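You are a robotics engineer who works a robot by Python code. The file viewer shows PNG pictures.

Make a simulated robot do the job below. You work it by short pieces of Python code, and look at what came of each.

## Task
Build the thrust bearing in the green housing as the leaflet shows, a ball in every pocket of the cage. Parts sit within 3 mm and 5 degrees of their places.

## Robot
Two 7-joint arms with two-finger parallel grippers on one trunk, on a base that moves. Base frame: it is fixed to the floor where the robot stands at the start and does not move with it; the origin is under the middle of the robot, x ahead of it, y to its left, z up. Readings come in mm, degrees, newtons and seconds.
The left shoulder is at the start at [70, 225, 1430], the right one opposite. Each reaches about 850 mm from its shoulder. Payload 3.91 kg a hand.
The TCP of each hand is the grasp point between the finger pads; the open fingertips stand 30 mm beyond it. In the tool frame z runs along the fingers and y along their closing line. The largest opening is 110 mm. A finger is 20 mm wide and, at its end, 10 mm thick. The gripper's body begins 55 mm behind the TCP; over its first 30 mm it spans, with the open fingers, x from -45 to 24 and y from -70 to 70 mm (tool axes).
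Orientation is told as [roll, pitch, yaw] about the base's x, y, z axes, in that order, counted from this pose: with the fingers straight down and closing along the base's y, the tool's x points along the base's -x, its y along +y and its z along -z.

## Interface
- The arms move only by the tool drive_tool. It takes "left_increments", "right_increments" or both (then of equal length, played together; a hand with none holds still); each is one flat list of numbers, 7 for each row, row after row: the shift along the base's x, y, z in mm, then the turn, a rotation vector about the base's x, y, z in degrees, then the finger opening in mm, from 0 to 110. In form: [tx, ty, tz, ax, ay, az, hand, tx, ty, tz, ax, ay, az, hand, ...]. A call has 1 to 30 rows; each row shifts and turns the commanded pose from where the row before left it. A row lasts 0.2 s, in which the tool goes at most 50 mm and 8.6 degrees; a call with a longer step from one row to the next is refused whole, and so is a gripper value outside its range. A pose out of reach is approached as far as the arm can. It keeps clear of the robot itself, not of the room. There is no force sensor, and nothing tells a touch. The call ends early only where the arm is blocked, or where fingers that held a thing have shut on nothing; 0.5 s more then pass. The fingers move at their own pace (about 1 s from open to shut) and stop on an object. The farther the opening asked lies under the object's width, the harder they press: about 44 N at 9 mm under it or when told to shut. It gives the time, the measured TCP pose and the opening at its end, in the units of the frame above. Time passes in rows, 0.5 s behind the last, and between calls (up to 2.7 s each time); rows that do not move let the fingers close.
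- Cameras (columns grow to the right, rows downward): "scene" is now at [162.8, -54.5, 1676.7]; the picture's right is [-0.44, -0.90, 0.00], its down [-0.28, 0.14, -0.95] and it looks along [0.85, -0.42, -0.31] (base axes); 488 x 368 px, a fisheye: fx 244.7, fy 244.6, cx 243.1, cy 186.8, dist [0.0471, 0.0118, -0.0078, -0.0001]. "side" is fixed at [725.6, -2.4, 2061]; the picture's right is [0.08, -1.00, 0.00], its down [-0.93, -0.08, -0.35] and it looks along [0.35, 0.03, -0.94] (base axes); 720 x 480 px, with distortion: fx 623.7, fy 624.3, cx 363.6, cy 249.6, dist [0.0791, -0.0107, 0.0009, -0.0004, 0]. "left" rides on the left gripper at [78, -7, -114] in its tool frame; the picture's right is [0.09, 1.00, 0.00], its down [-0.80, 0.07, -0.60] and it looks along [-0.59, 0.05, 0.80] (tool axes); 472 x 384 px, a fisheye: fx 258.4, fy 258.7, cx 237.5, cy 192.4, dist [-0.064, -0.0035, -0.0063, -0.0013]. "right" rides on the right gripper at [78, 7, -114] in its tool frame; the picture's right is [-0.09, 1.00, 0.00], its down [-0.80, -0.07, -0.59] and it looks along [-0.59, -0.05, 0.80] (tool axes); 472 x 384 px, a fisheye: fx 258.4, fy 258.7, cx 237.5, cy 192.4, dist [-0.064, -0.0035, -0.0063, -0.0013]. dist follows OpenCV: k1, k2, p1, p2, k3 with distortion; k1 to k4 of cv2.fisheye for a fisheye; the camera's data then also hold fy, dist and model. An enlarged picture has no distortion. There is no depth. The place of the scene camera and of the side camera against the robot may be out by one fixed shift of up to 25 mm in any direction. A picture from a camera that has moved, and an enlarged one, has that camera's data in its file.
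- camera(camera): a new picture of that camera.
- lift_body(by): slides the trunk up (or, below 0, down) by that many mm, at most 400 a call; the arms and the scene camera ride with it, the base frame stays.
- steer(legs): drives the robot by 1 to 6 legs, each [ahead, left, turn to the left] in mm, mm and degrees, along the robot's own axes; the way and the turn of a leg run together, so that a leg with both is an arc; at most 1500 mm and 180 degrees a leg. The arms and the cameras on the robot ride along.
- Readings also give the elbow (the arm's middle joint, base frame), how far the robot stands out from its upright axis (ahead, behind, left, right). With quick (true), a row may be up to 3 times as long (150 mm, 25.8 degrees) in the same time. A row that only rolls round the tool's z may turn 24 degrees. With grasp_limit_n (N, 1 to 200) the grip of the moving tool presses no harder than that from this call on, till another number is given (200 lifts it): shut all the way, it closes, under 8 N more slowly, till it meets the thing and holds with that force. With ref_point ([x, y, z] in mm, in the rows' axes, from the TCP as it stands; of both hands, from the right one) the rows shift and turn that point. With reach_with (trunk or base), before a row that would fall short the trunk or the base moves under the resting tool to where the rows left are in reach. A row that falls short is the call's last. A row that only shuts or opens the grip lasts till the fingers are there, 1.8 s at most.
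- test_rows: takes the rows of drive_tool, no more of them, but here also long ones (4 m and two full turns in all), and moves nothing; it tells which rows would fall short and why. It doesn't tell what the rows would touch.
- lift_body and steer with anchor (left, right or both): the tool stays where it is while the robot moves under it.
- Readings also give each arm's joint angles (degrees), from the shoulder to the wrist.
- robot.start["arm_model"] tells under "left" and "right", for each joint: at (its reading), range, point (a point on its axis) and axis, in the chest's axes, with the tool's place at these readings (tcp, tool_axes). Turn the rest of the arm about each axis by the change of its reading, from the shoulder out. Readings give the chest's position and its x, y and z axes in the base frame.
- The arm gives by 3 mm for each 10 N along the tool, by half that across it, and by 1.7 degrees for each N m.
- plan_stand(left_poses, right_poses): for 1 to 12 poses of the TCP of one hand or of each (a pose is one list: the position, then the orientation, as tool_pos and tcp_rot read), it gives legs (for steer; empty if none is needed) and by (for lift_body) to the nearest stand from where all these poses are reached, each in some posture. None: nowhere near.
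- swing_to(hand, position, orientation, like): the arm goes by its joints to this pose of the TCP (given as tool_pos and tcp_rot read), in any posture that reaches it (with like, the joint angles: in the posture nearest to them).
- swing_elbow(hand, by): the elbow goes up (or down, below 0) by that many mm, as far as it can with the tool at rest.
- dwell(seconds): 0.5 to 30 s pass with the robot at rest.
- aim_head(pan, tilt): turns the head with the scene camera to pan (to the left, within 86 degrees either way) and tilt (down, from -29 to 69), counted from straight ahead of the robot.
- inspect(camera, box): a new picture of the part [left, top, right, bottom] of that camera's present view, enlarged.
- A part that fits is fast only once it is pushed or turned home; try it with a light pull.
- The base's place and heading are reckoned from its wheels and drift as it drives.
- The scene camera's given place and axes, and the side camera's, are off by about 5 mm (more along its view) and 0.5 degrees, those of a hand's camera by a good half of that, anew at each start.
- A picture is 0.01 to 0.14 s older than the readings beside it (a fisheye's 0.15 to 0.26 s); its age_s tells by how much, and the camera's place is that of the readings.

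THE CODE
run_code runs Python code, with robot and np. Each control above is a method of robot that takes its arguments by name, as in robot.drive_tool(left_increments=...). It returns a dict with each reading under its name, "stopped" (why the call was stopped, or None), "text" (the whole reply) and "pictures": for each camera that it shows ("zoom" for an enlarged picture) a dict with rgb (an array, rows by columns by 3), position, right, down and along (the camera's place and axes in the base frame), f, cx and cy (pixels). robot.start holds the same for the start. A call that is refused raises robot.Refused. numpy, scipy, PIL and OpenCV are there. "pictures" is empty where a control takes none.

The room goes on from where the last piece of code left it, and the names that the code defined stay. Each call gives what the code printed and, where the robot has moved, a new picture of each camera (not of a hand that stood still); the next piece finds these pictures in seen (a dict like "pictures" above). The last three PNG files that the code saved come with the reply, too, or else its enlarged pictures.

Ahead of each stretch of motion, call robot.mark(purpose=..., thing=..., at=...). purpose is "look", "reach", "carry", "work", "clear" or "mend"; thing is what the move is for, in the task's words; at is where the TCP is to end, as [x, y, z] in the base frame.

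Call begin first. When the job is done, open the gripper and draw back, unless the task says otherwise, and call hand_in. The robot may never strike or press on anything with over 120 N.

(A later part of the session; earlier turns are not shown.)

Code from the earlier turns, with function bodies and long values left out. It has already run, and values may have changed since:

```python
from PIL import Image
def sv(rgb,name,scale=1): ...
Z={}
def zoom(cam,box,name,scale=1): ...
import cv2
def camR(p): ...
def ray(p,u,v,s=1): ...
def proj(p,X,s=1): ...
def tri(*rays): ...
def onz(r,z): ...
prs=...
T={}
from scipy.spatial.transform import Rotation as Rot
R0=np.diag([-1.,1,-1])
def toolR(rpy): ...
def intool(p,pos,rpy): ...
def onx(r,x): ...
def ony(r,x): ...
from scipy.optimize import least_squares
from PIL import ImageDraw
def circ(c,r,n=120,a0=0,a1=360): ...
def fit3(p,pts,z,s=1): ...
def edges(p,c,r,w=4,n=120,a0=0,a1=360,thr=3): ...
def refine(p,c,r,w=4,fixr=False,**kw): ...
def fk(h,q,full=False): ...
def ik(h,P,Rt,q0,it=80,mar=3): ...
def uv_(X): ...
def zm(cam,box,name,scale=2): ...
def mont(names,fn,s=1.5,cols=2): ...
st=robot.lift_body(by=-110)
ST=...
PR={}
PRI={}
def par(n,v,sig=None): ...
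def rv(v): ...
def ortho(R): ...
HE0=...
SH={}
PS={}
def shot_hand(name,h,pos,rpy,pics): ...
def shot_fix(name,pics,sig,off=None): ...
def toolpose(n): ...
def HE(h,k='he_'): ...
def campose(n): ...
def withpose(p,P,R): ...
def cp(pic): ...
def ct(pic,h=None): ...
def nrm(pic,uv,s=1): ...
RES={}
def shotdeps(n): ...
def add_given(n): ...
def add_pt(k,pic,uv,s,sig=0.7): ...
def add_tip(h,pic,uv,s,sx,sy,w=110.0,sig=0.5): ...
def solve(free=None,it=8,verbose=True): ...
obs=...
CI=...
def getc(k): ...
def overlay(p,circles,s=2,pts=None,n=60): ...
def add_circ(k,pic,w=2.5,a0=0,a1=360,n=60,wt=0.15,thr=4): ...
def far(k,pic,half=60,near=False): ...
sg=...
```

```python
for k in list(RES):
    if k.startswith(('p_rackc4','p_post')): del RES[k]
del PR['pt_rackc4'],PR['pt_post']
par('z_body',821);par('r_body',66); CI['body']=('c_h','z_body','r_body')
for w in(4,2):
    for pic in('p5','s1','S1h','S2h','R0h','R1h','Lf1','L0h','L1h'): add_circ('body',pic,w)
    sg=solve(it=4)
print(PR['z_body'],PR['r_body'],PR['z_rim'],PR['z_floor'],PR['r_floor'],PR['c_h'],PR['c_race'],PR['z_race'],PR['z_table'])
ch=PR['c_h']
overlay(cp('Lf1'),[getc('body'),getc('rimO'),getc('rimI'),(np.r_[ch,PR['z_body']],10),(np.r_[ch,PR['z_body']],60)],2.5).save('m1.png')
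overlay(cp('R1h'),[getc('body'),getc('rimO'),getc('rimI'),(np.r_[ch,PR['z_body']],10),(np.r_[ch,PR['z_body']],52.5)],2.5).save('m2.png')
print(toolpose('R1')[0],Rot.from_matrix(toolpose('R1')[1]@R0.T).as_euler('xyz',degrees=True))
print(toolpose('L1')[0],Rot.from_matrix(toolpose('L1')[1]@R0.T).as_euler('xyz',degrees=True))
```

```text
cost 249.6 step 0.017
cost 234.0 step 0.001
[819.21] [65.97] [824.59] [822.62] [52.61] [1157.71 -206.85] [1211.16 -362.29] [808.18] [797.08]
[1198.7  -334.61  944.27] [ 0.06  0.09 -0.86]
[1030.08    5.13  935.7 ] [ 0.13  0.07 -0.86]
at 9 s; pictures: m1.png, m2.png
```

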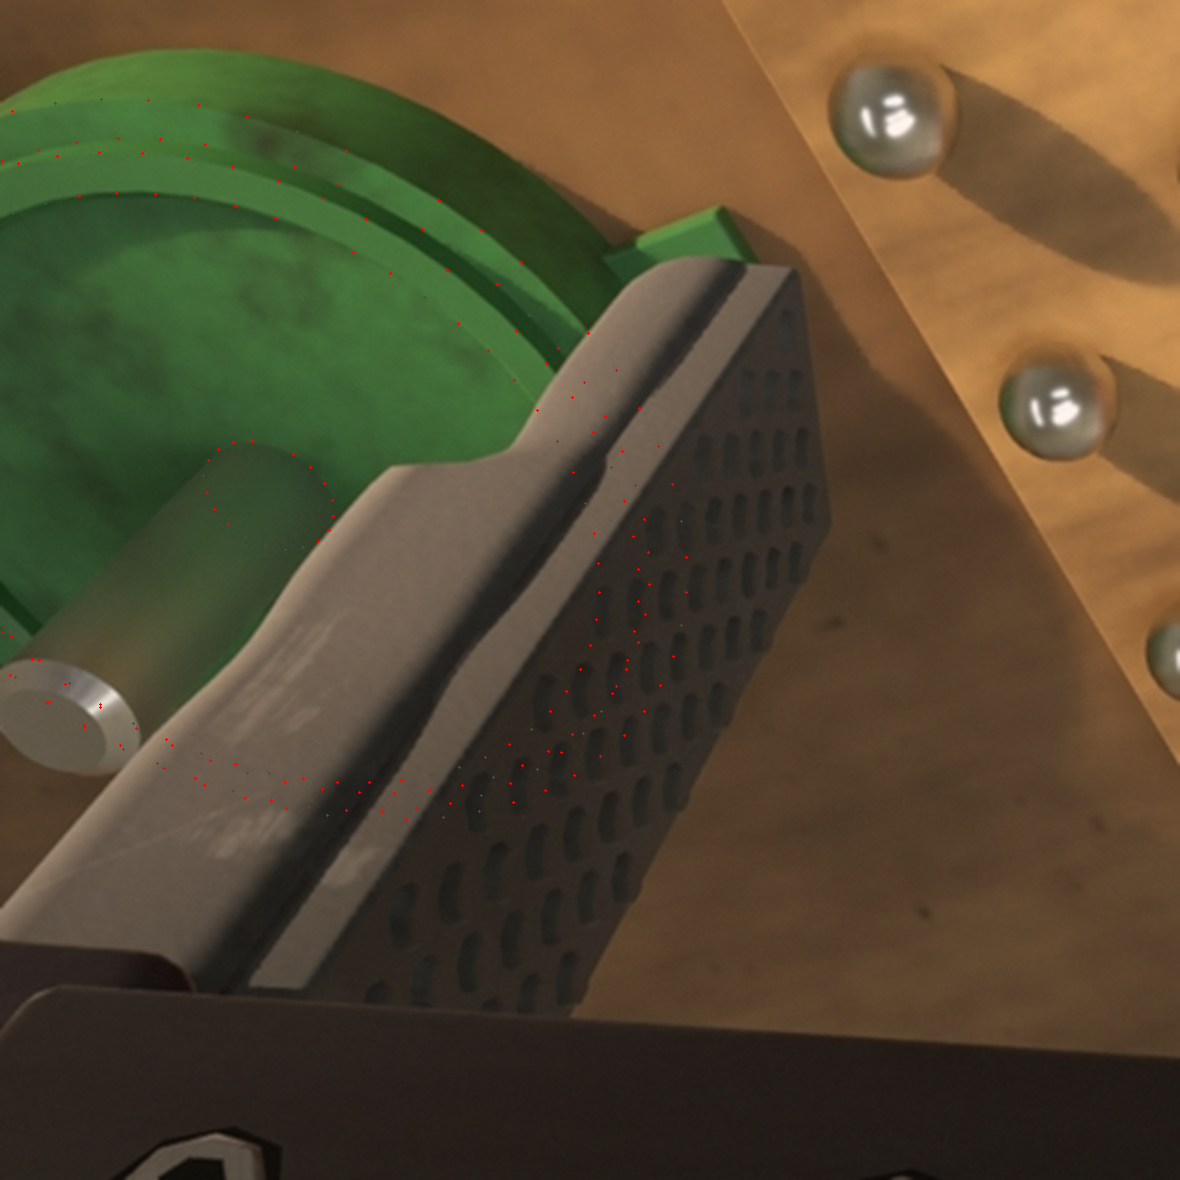

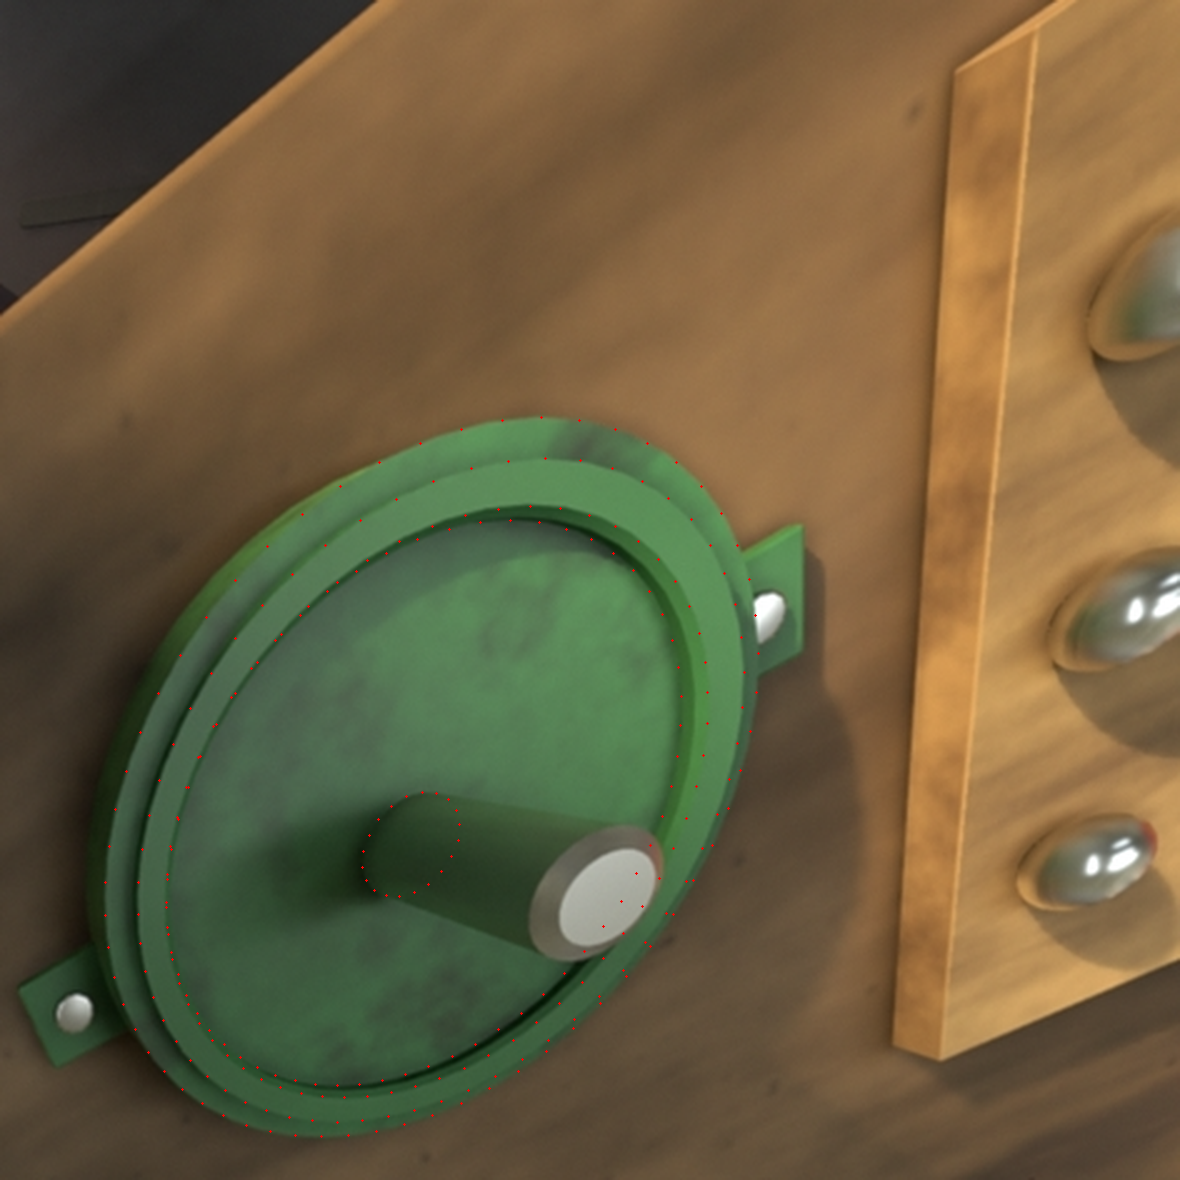

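```python
CUR={'right':dict(P=toolpose('R1')[0].copy(),yaw=-0.86,w=110.),'left':dict(P=toolpose('L1')[0].copy(),yaw=-0.86,w=110.)}
def path(h,wps,vmax=42,amax=16,rad=25,wrot=8.0,vend=None):
    """wps: list of (x,y,z,yaw,width). Rounded corners, eased speed. Returns rows and end state."""
    c=CUR[h]; W=np.array([np.r_[c['P'],c['yaw'],c['w']]]+[list(w) for w in wps],float)
    pts=[W[0]]
    for i in range(1,len(W)-1):
        a,b,cc=W[i-1],W[i],W[i+1]; la=np.linalg.norm((b-a)[:3]);lb=np.linalg.norm((cc-b)[:3])
        rr=rad[i-1] if hasattr(rad,'__len__') else rad
        p0=b+(a-b)*min(rr/max(la,1e-6),.5); p1=b+(cc-b)*min(rr/max(lb,1e-6),.5)
        for t in np.linspace(0,1,12): pts.append((1-t)**2*p0+2*t*(1-t)*b+t*t*p1)
    pts.append(W[-1]); pts=np.array(pts); d=np.diff(pts,axis=0)
    ds=np.maximum(np.linalg.norm(d[:,:3],axis=1),np.abs(d[:,3])*vmax/wrot)+1e-6; S=np.r_[0,np.cumsum(ds)]; L=S[-1]
    g=np.linspace(0,L,2001); gm=(g[1:]+g[:-1])/2
    v=np.minimum(vmax,np.minimum(np.sqrt(2*amax*gm),np.sqrt(2*(vend or amax*.6)*(L-gm)))); tt=np.r_[0,np.cumsum(np.diff(g)/v)]
    n=max(1,int(np.ceil(tt[-1]))); s=np.interp(np.linspace(0,tt[-1],n+1),tt,g)
    Q=np.stack([np.interp(s,S,pts[:,k]) for k in range(5)],1); D=np.diff(Q,axis=0)
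    rows=[[*D[i,:3],0,0,D[i,3],float(np.clip(Q[i+1,4],0,110))] for i in range(n)]
    return rows,dict(P=W[-1,:3].copy(),yaw=W[-1,3],w=W[-1,4])
def flat(rows): return [round(float(x),3) for r_ in rows for x in r_]
def show(r,hs):
    print('t',r['time'],'stopped',r['stopped'],'chest',r['chest position'])
    for h in hs: print(h,r[h+'_tool_pos'],r[h+'_tcp_rot'],'w',r[h+'_width'],'q',r[h+'_joint angles'],'elb',r[h+'_elbow'],'| aim',CUR[h]['P'],round(CUR[h]['yaw'],1))
def run(plans,**kw):
    global st
    n=max(len(p[0]) for p in plans.values()); a={}
    for h,(rows,end) in plans.items():
        rows=rows+[[0]*6+[rows[-1][6]]]*(n-len(rows)); a[h+'_increments']=flat(rows)
    st=robot.drive_tool(**a,**kw)
    for h,(rows,end) in plans.items(): CUR[h]=end
    show(st,plans); return st
def go(h,wps,kw={},**k): return run({h:path(h,wps,**k)},**kw)
def test(h,wps,**k):
    rows,_=path(h,wps,**k); print(len(rows),'rows:',robot.test_rows(**{h+'_increments':flat(rows)})['text'])
cr=PR['c_race'].copy()
test('right',[(*cr,833,-25,110),(*cr,940,-25,110),(*ch,940,-25,110),(*ch,855,-25,110)])
robot.mark(purpose="reach",thing="lower race",at=[*map(float,cr),833.])
go('right',[(*cr,848,-25,110)]);
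```

```text
15 rows: right hand would fall short: row 10, 11 (row 10: joint 5, 7 at its end (1 is at the shoulder); short by 26.0 mm and 0.0 degrees; another posture of the arm reaches the last pose; with reach_with the robot looks for a place from which the rows are in reach)
t 11.6 stopped None chest [745.1, -104.1, 1318.9]
right [1210.5, -361.4, 848.4] [0.1, 0.1, -24.7] w 110.1 q [67.7, 45.9, -96.7, 84.4, -65.5, -13.0, 150.6] elb [1009.0, -531.6, 1229.8] | aim [1211.16 -362.29  848.  ] -25.0
at 12 s; pictures: scene, right, side
```

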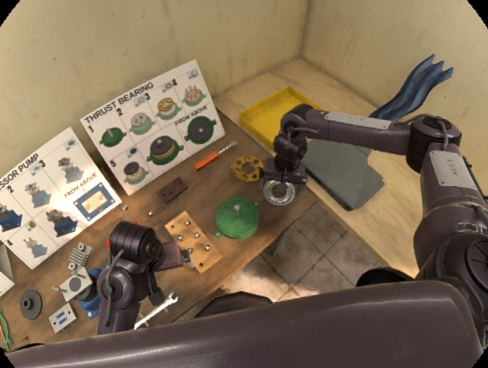

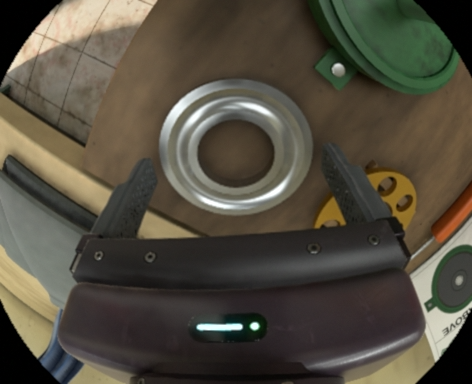

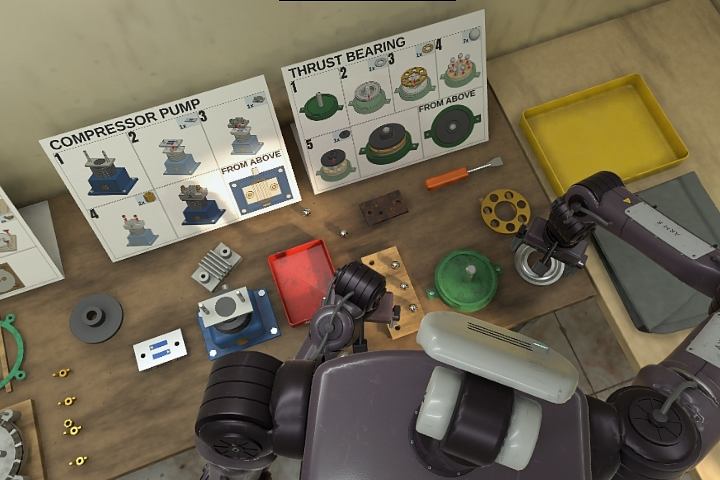

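```python
def hshot(name,h,boxes):
    pics=[]
    for k,b in boxes.items(): zm(h,b,name+k,0); pics.append(name+k)
    shot_hand(name,h,st[h+'_tool_pos'],st[h+'_tcp_rot'],pics); add_given(name); return pics
def tp(n):
    P,R=toolpose(n); return P,Rot.from_matrix(R@R0.T).as_euler('xyz',degrees=True)
hshot('R2','right',{'race':[140,60,335,230],'h':[300,0,470,110],'cage':[310,150,425,245]})
solve(['s_R2'],it=2)
for w in(5,3,2):
    for k in('raceO','raceI'): add_circ(k,'R2race',w)
    add_circ('raceIB','R2race',w,n=20,thr=2,**far('raceIB','R2race'))
    if w<4:
        for k in('body','rimO'): add_circ(k,'R2h',w)
        for k in['cageO']+['pk%d'%i for i in range(7)]: add_circ(k,'R2cage',w)
    sg=solve(it=3)
print(tp('R2'),PR['c_race'],PR['z_race'],PR['he_right'],PR['r_raceO'],PR['r_cageO'],PR['c_h'],PR['z_body'])
mont([overlay(cp(p),[getc(k) for k in CI],1.4) for p in('R2race','R2h','R2cage')],'m1.png',1)
test('right',[(*cr,833,-25,110),(*cr,940,-25,110),(*ch,940,10,110),(*ch,855,10,110)])
```

```text
cost 5.6 step 0.0
cost 245.4 step 0.015
cost 253.9 step 0.009
cost 250.5 step 0.002
(array([1211.03, -361.46,  848.25]), array([  0.11,   0.11, -24.79])) [1211.19 -362.25] [808.34] [ 2.59  0.59  3.62 -0.05 -0.21  0.23] [52.07] [52.97] [1157.69 -206.86] [819.38]
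12 rows: every row is in reach
at 12 s; pictures: scene, side, m1.png
```

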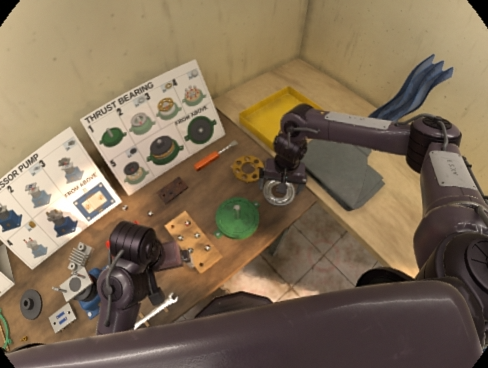

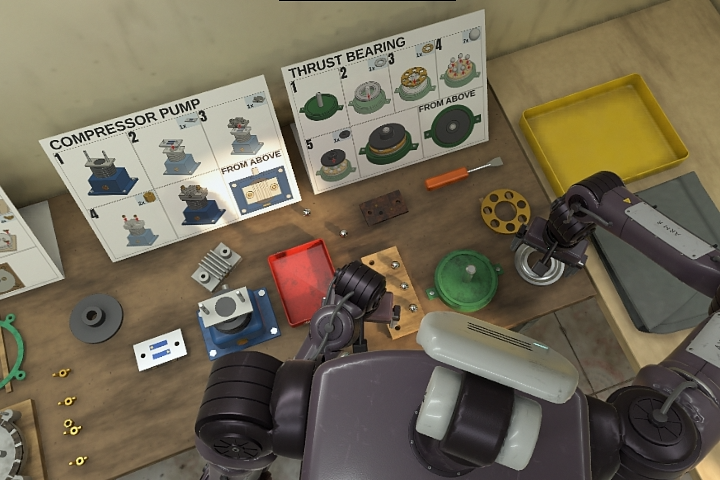

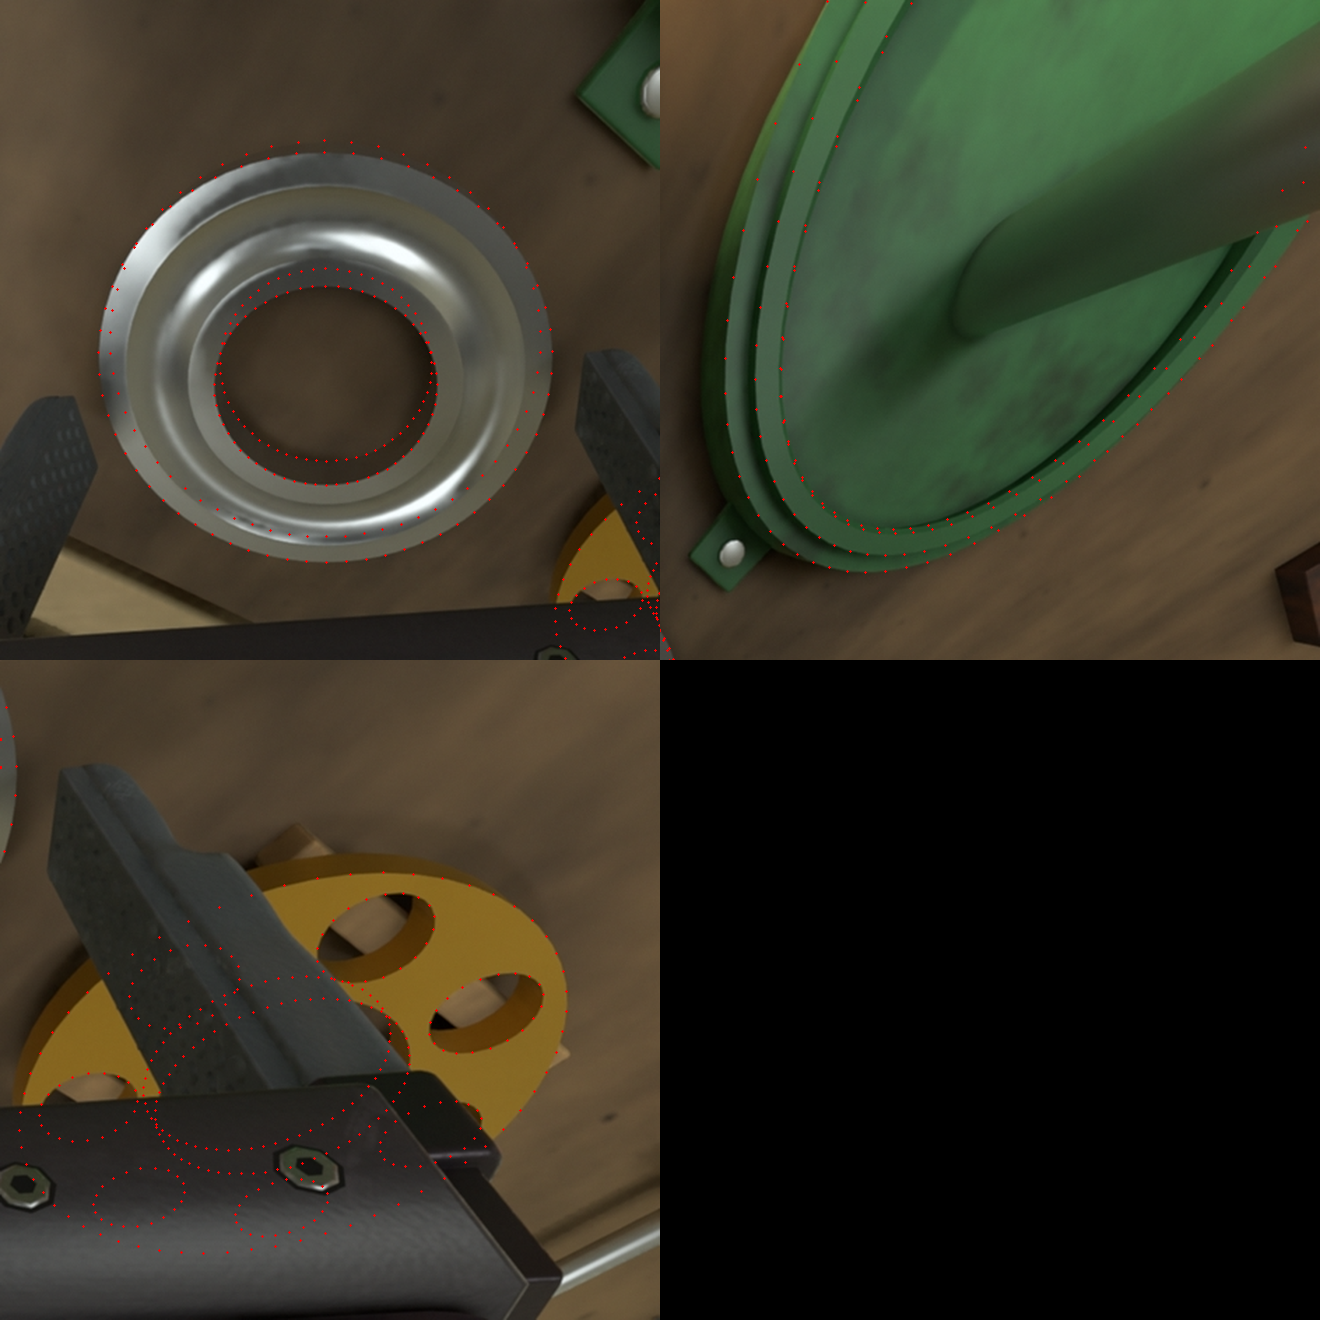

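```python
def sync(h,n):
    P,e=tp(n); CUR[h]['P']=P.copy(); CUR[h]['yaw']=e[2]
sync('right','R2'); cr=PR['c_race'].copy()
rows,end=path('right',[(*cr,833.1,CUR['right']['yaw'],110)],amax=8)
rows+=[[0]*6+[110],[0]*6+[92],[0]*6+[92]]; end['w']=92
run({'right':(rows,end)})
def local(p,circs,x0,ws=(8,4,2),tilt=True,thr=4):
    """fit a rigid set of circles [(offset xyz, r)] in the frame of picture p. x=[pos, rotvec deg]"""
    x=np.array(x0,float)
    for w in ws:
        R=rv(x[3:]); q=withpose(p,R.T@(np.array(p['position'])-x[:3]),R.T@camR(p)); data=[]
        for ci in circs:
            c,r=ci[:2]; kw=ci[2] if len(ci)>2 else {}
            E=edges(q,np.array(c,float),r,w,90 if r>15 else 30,thr=thr,**kw)
            if len(E)>3: data.append((np.array(c,float),r,np.array([ray(p,u,v)[1] for u,v in E])))
        def f(y):
            R=rv(y[3:]); P=R.T@(np.array(p['position'])-y[:3]); o=[]
            for c,r,D in data:
                D=D@R; X=P+D*((c[2]-P[2])/D[:,2])[:,None]; o.append(np.linalg.norm(X[:,:2]-c[:2],axis=1)-r)
            return np.r_[np.concatenate(o),(y[3:5]-x0[3:5])*(0.001 if tilt else 100),(y[5]-x0[5])*0.01]
        s=least_squares(f,x,loss='cauchy',f_scale=0.06*w); x=s.x
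    R=rv(x[3:]); q=withpose(p,R.T@(np.array(p['position'])-x[:3]),R.T@camR(p))
    return x,float(np.median(np.abs(s.fun))),overlay(q,[(np.array(c[0],float),c[1]) for c in circs],2)
RACE=[((0,0,0),52.07),((0,0,0),25.92)]
zm('right',[130,70,345,245],'t',0)
x,m,im=local(ct('t'),RACE,[0,0,24.8,0,0,0]); print(x,m); im.save('m1.png')
```

```text
t 13.6 stopped None chest [745.2, -104.1, 1318.9]
right [1210.0, -361.9, 832.5] [0.1, 0.2, -24.7] w 103.5 q [66.0, 44.8, -97.1, 81.9, -63.4, -13.2, 149.1] elb [1013.5, -528.0, 1225.9] | aim [1211.19 -362.25  833.1 ] -24.8
[-0.53 -0.2  24.12  0.1  -0.22  0.  ] 0.06589295233390047
at 14 s; pictures: scene, right, side, m1.png
```

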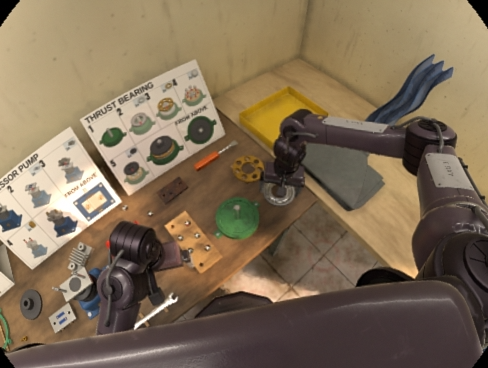

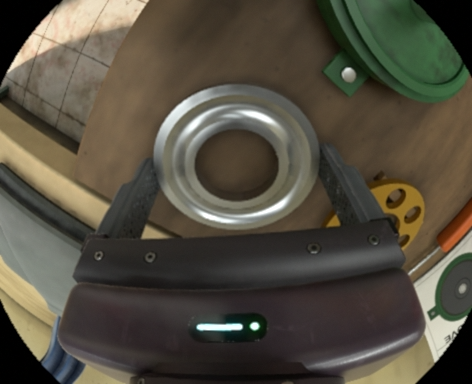

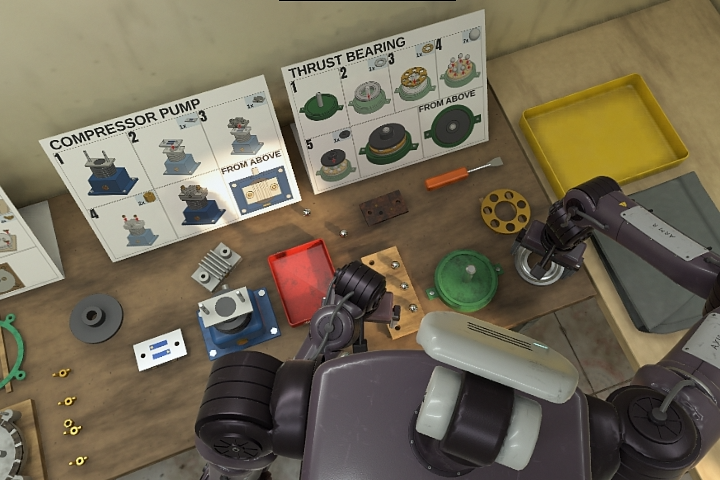

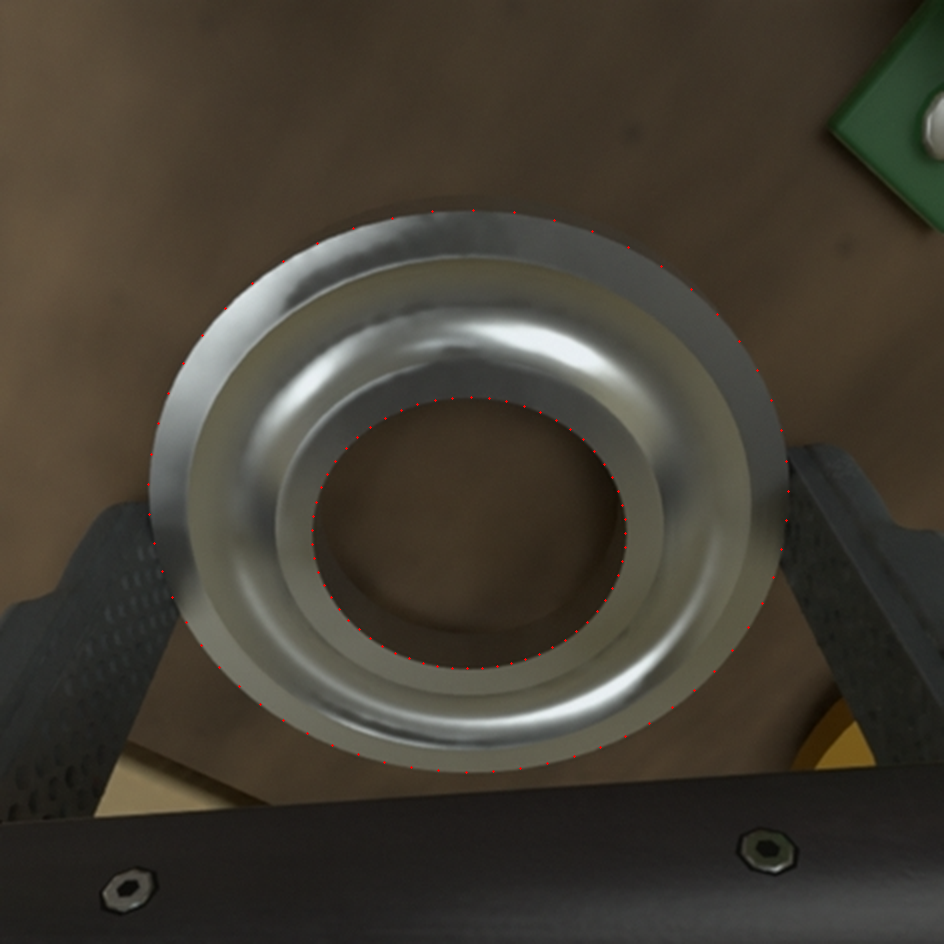

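```python
ch=PR['c_h'].copy()
robot.mark(purpose="carry",thing="lower race into the green housing",at=[*map(float,ch),855.])
go('right',[(*cr,925,-15,92),(*ch,938,10,92)],rad=50,vmax=38,amax=12)
hshot('R3','right',{'a':[130,40,345,245]})
x,m,im=local(ct('R3a'),RACE,x); print(x,m); im.save('m1.png')
```

```text
t 16.2 stopped None chest [746.2, -101.6, 1319.3]
right [1157.4, -206.7, 938.4] [0.2, 0.3, 9.7] w 103.5 q [84.3, 30.4, -105.3, 103.5, -73.4, -8.9, 151.9] elb [1074.7, -467.4, 1287.6] | aim [1157.69 -206.86  938.  ] 10.0
[-0.55 -0.19 24.12  0.18 -0.25  0.  ] 0.07087684598469224
at 16 s; pictures: scene, right, side, m1.png
```

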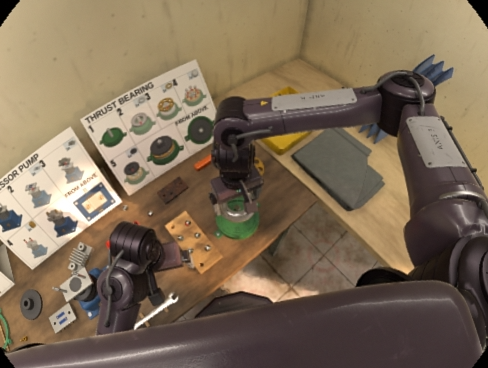

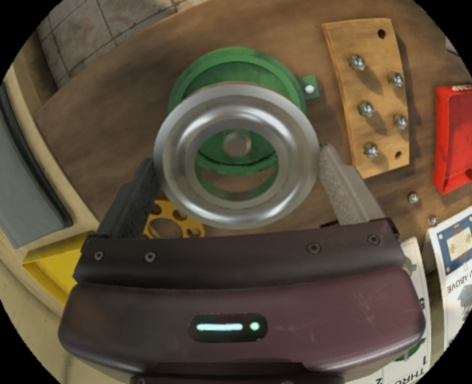

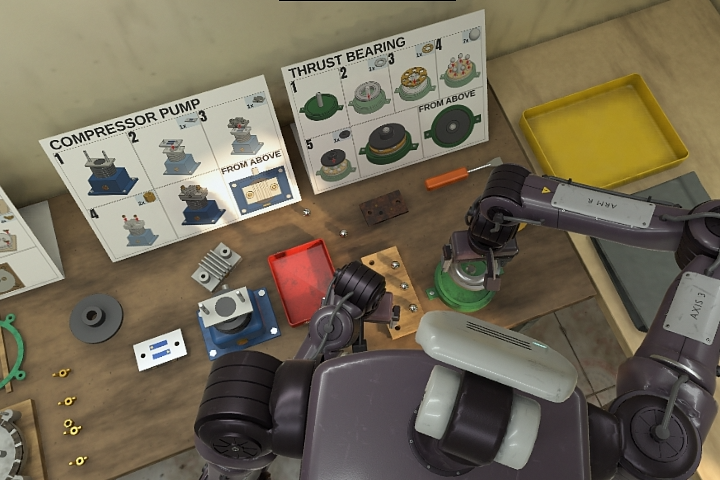

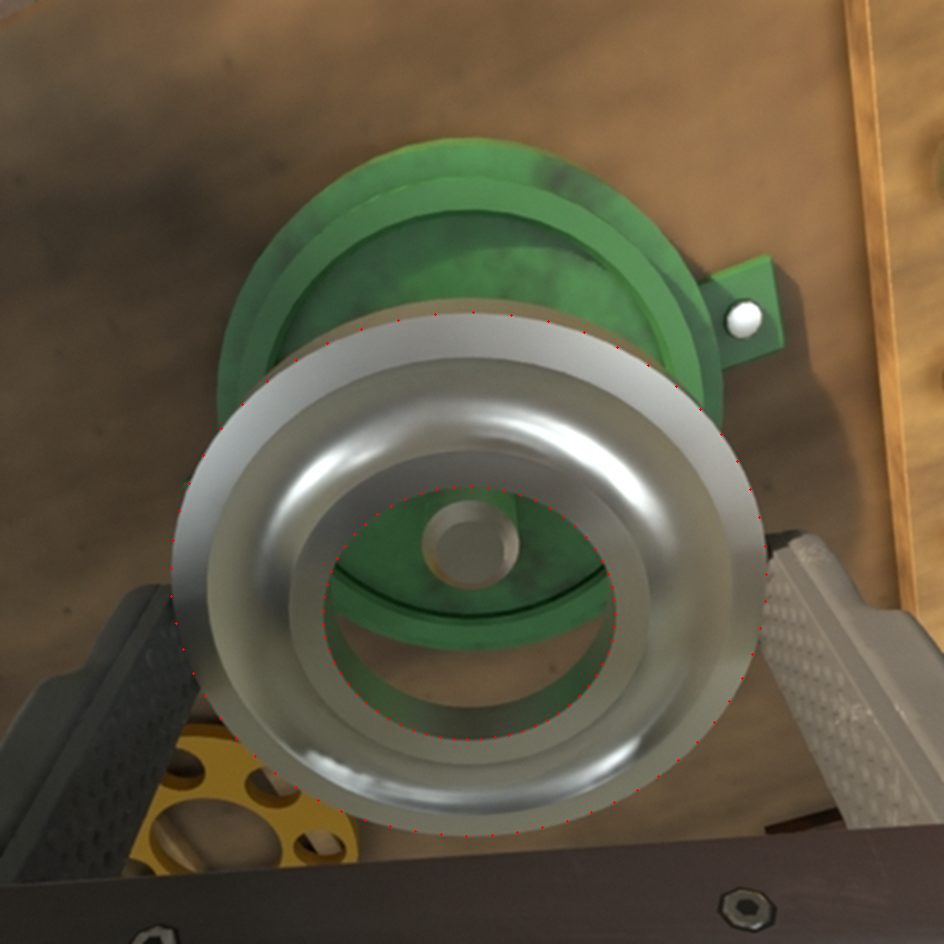

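```python
def fit_housing(n,pic,ks=('body','rimO','rimI','post','postT'),ws=(5,3,2),full=False):
    solve(['s_'+n],it=2,verbose=False)
    for w in ws:
        for k in ks: add_circ(k,pic,w,n=90)
        solve(['s_'+n],it=4,verbose=False)
    if full: solve(it=2)
    print(n,*tp(n),{k:round(float(np.median(np.abs(RES['c_%s_%s'%(k,pic)][0]()))),1) for k in ks if 'c_%s_%s'%(k,pic) in RES})
zm('right',[315,10,445,235],'R3rack',0); PS['R3rack']='R3'
fit_housing('R3','R3a',full=True); sync('right','R3'); ch=PR['c_h'].copy()
xr=x.copy(); off=toolpose('R3')[1]@np.r_[xr[:2],35]; print(off,ch)
go('right',[(*(ch-off[:2]),866,CUR['right']['yaw'],92)],vmax=30,amax=10)
hshot('R4','right',{'a':[125,45,350,245]})
fit_housing('R4','R4a',ks=('body','rimO','post','postT'))
x,m,im=local(ct('R4a'),RACE,xr); print(x,m)
P,R=toolpose('R4'); print('race bottom centre',P+R@np.r_[x[:2],x[2]+11.1],ch)
overlay(cp('R4a'),[getc(k) for k in('body','rimO','rimI','post','postT')],2).save('m1.png')
```

```text
cost 270.1 step 0.064
R3 [1157.79 -206.86  937.88] [0.13 0.27 9.74] {'body': 0.4, 'rimO': 0.7, 'rimI': 0.6, 'post': 0.3, 'postT': 0.4}
[  0.4   -0.05 -35.  ] [1157.68 -206.82]
t 18.2 stopped None chest [746.2, -101.5, 1319.4]
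right [1154.7, -206.5, 866.3] [0.2, 0.3, 9.7] w 103.5 q [76.3, 27.7, -108.9, 95.3, -65.8, -14.2, 146.0] elb [1070.3, -453.7, 1250.5] | aim [1157.28 -206.77  866.  ] 9.7
R4 [1155.72 -206.64  867.03] [0.2  0.26 9.74] {'body': 0.4, 'rimO': 0.3, 'post': 0.5, 'postT': 0.5}
[-0.53 -0.19 24.11  0.14 -0.17  0.  ] 0.06714043886364607
race bottom centre [1156.1  -206.64  831.82] [1157.68 -206.82]
at 18 s; pictures: scene, right, side, m1.png
```

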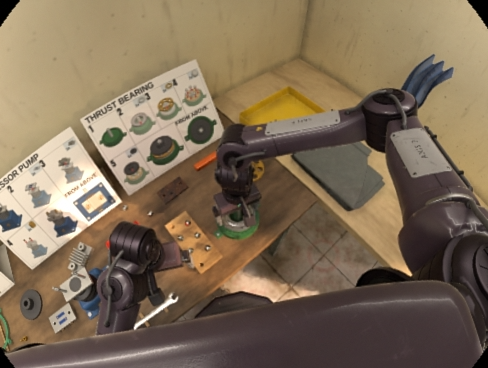

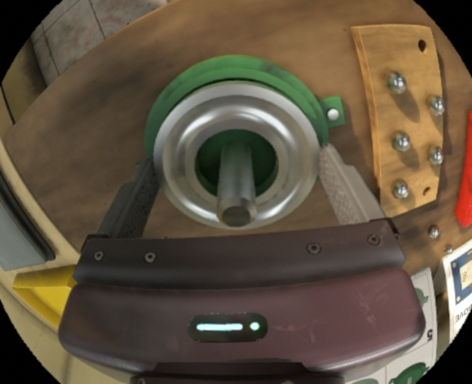

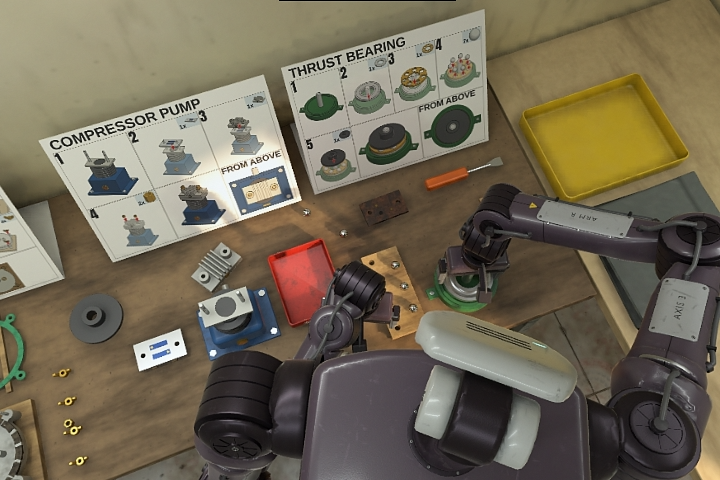

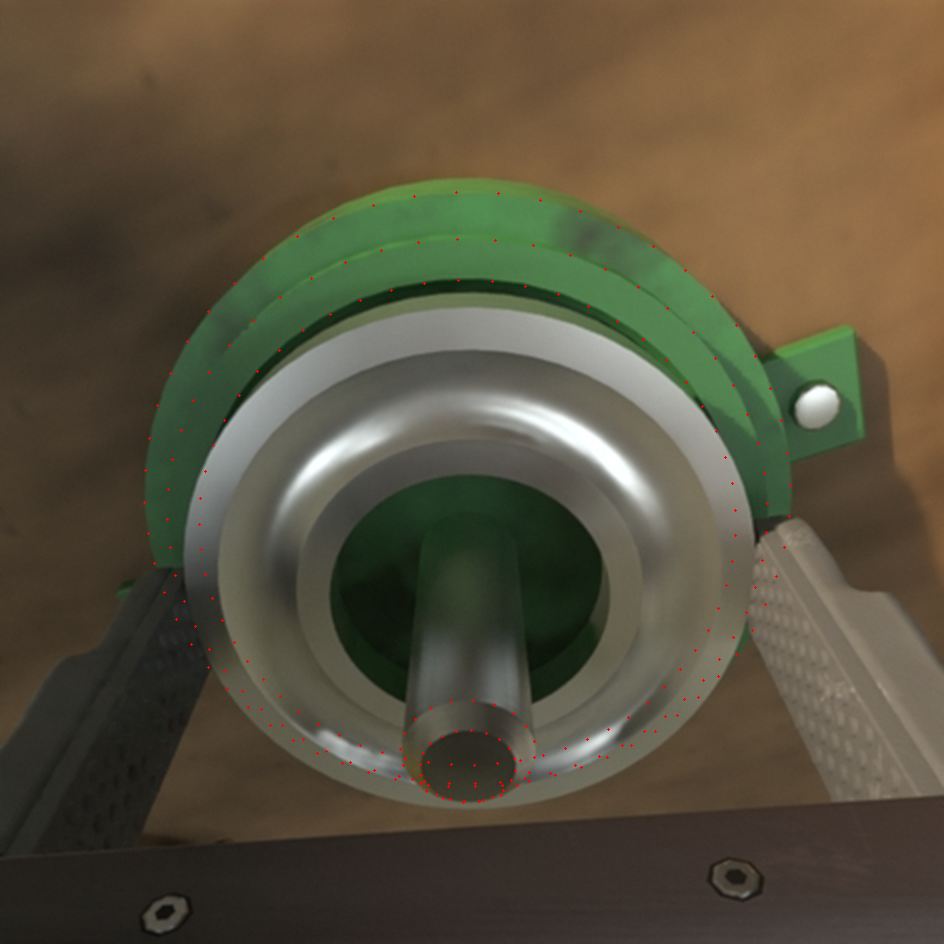

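```python
sync('right','R4')
rows=[[1.6,-0.2,-3,0,0,0,92],[0.1,0,-3,0,0,0,92],[0,0,-2.5,0,0,0,92],[0,0,-2,0,0,0,92],[0,0,-1.6,0,0,0,92]]
def endof(h,rows):
    D=np.array(rows).sum(0); return dict(P=CUR[h]['P']+D[:3],yaw=CUR[h]['yaw']+D[5],w=rows[-1][6])
run({'right':(rows,endof('right',rows))})
hshot('R5','right',{'a':[125,45,350,245]})
fit_housing('R5','R5a',ks=('body','rimO','post','postT'))
x,m,im=local(ct('R5a'),RACE,xr); print(x,m)
P,R=toolpose('R5'); print('race bottom centre',P+R@np.r_[x[:2],x[2]+11.1],ch,PR['z_body'])
overlay(cp('R5a'),[getc(k) for k in('body','rimO','rimI','post','postT')],2).save('m1.png')
```

```text
t 19.4 stopped None chest [744.4, -102.0, 1319.9]
right [1157.3, -205.2, 856.9] [-0.1, 0.1, 9.7] w 103.5 q [75.3, 27.1, -109.2, 93.5, -64.7, -14.6, 144.8] elb [1070.5, -451.7, 1242.9] | aim [1157.42 -206.84  854.93] 9.7
R5 [1157.88 -206.36  857.34] [0.03 0.07 9.72] {'body': 0.5, 'rimO': 0.6, 'post': 0.4, 'postT': 0.5}
[-0.54 -0.19 24.11  0.18 -0.25 -0.  ] 0.07587152985355772
race bottom centre [1158.4  -206.44  822.13] [1157.68 -206.82] [819.57]
at 19 s; pictures: scene, right, side, m1.png
```

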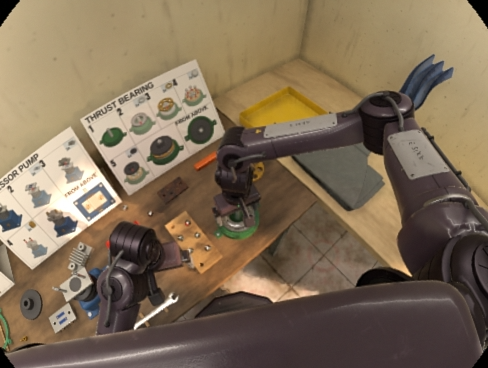

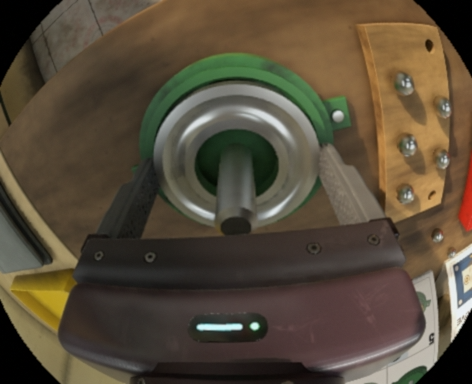

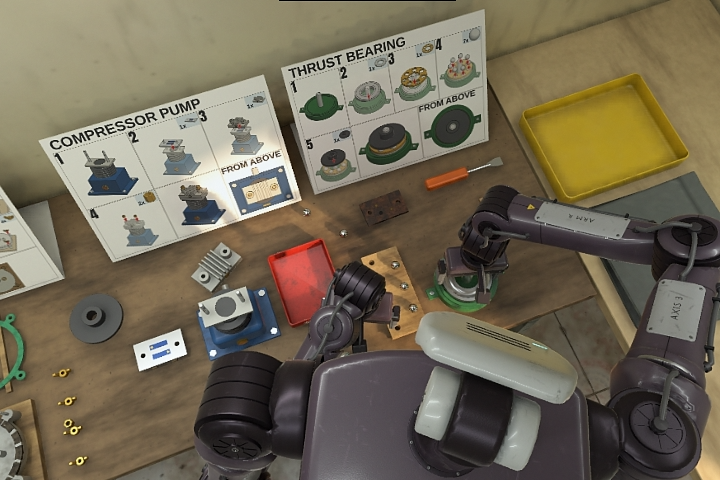

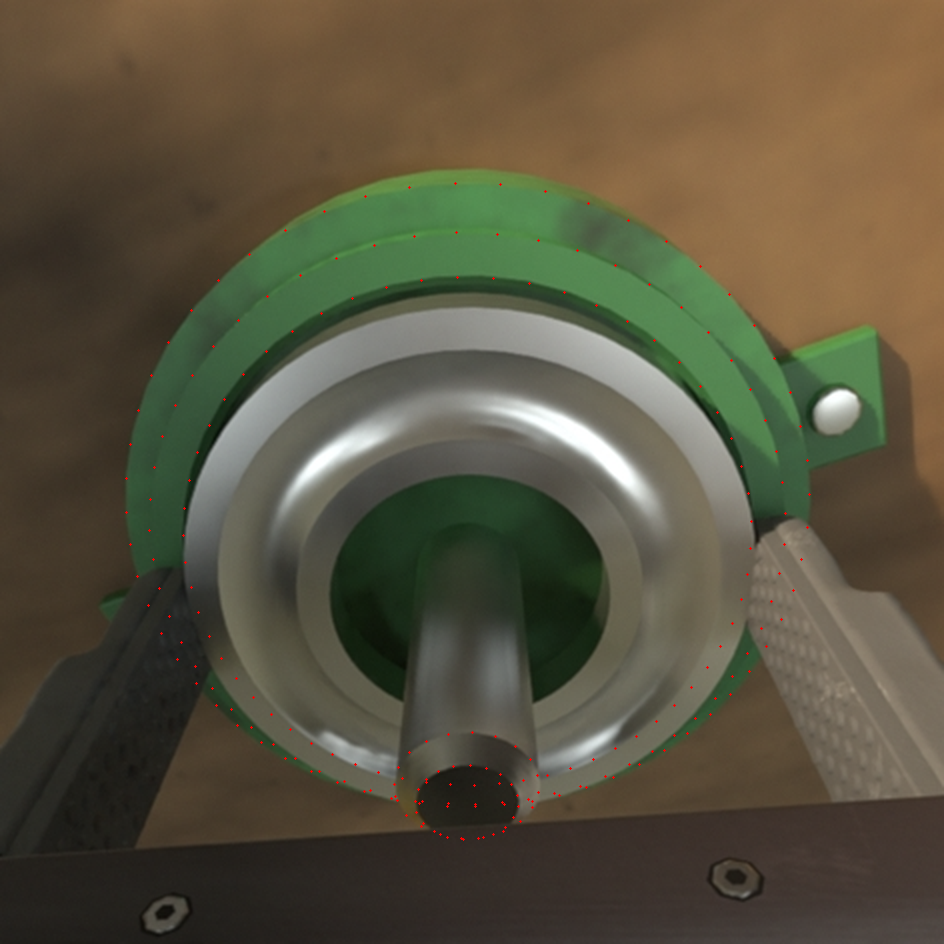

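```python
rows=[[-0.9,-0.45,-0.3,0,0,0,92],[0,0,-0.6,0,0,0,92],[0,0,0,0,0,0,92]]
run({'right':(rows,endof('right',rows))})
hshot('R6','right',{'a':[125,45,350,245]})
fit_housing('R6','R6a',ks=('body','rimO','post','postT'))
x,m,im=local(ct('R6a'),RACE,xr); print(x,m)
P,R=toolpose('R6'); print('race bottom centre',P+R@np.r_[x[:2],x[2]+11.1],ch,PR['z_body'])
```

```text
t 20.1 stopped None chest [744.1, -101.5, 1319.9]
right [1157.3, -205.2, 856.8] [0.0, 0.1, 9.9] w 103.5 q [75.3, 27.1, -109.2, 93.5, -64.7, -14.7, 144.7] elb [1070.5, -451.7, 1242.9] | aim [1156.52 -207.29  854.03] 9.7
R6 [1157.86 -206.32  857.23] [0.04 0.05 9.87] {'body': 0.4, 'rimO': 0.6, 'post': 0.5, 'postT': 0.4}
[-0.53 -0.2  24.11  0.19 -0.14  0.  ] 0.07376539833440177
race bottom centre [1158.38 -206.41  822.03] [1157.68 -206.82] [819.57]
at 20 s; pictures: scene, side, 076_zoom.png
```

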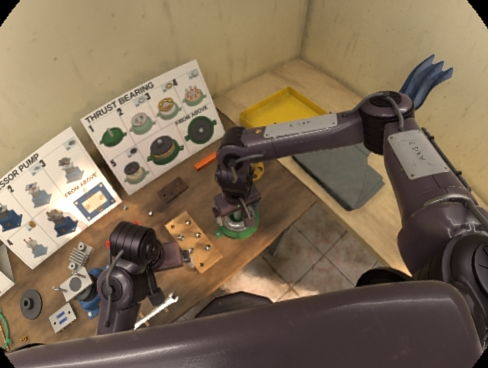

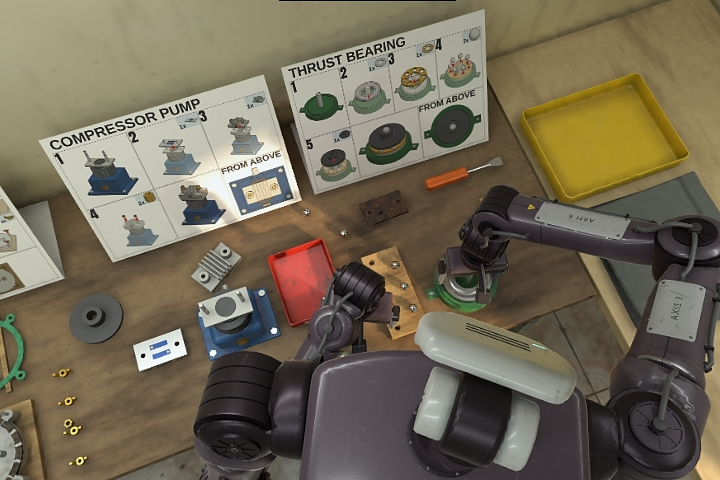

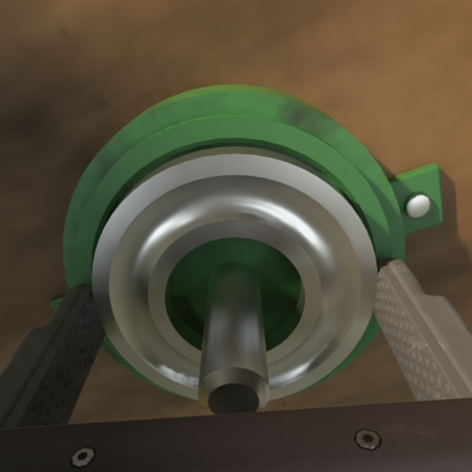

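```python
zm('right',[300,115,370,185],'t1',0);zm('right',[120,125,190,195],'t2',0);zm('scene',[215,195,260,240],'t3',0);zm('left',[40,150,110,220],'t4',0)
mont(['t1','t2','t3','t4'],'m1.png',1.4)
zm('side',[425,255,505,315],'t5',1.5);
```

```text
at 20 s; pictures: m1.png, t5.png
```

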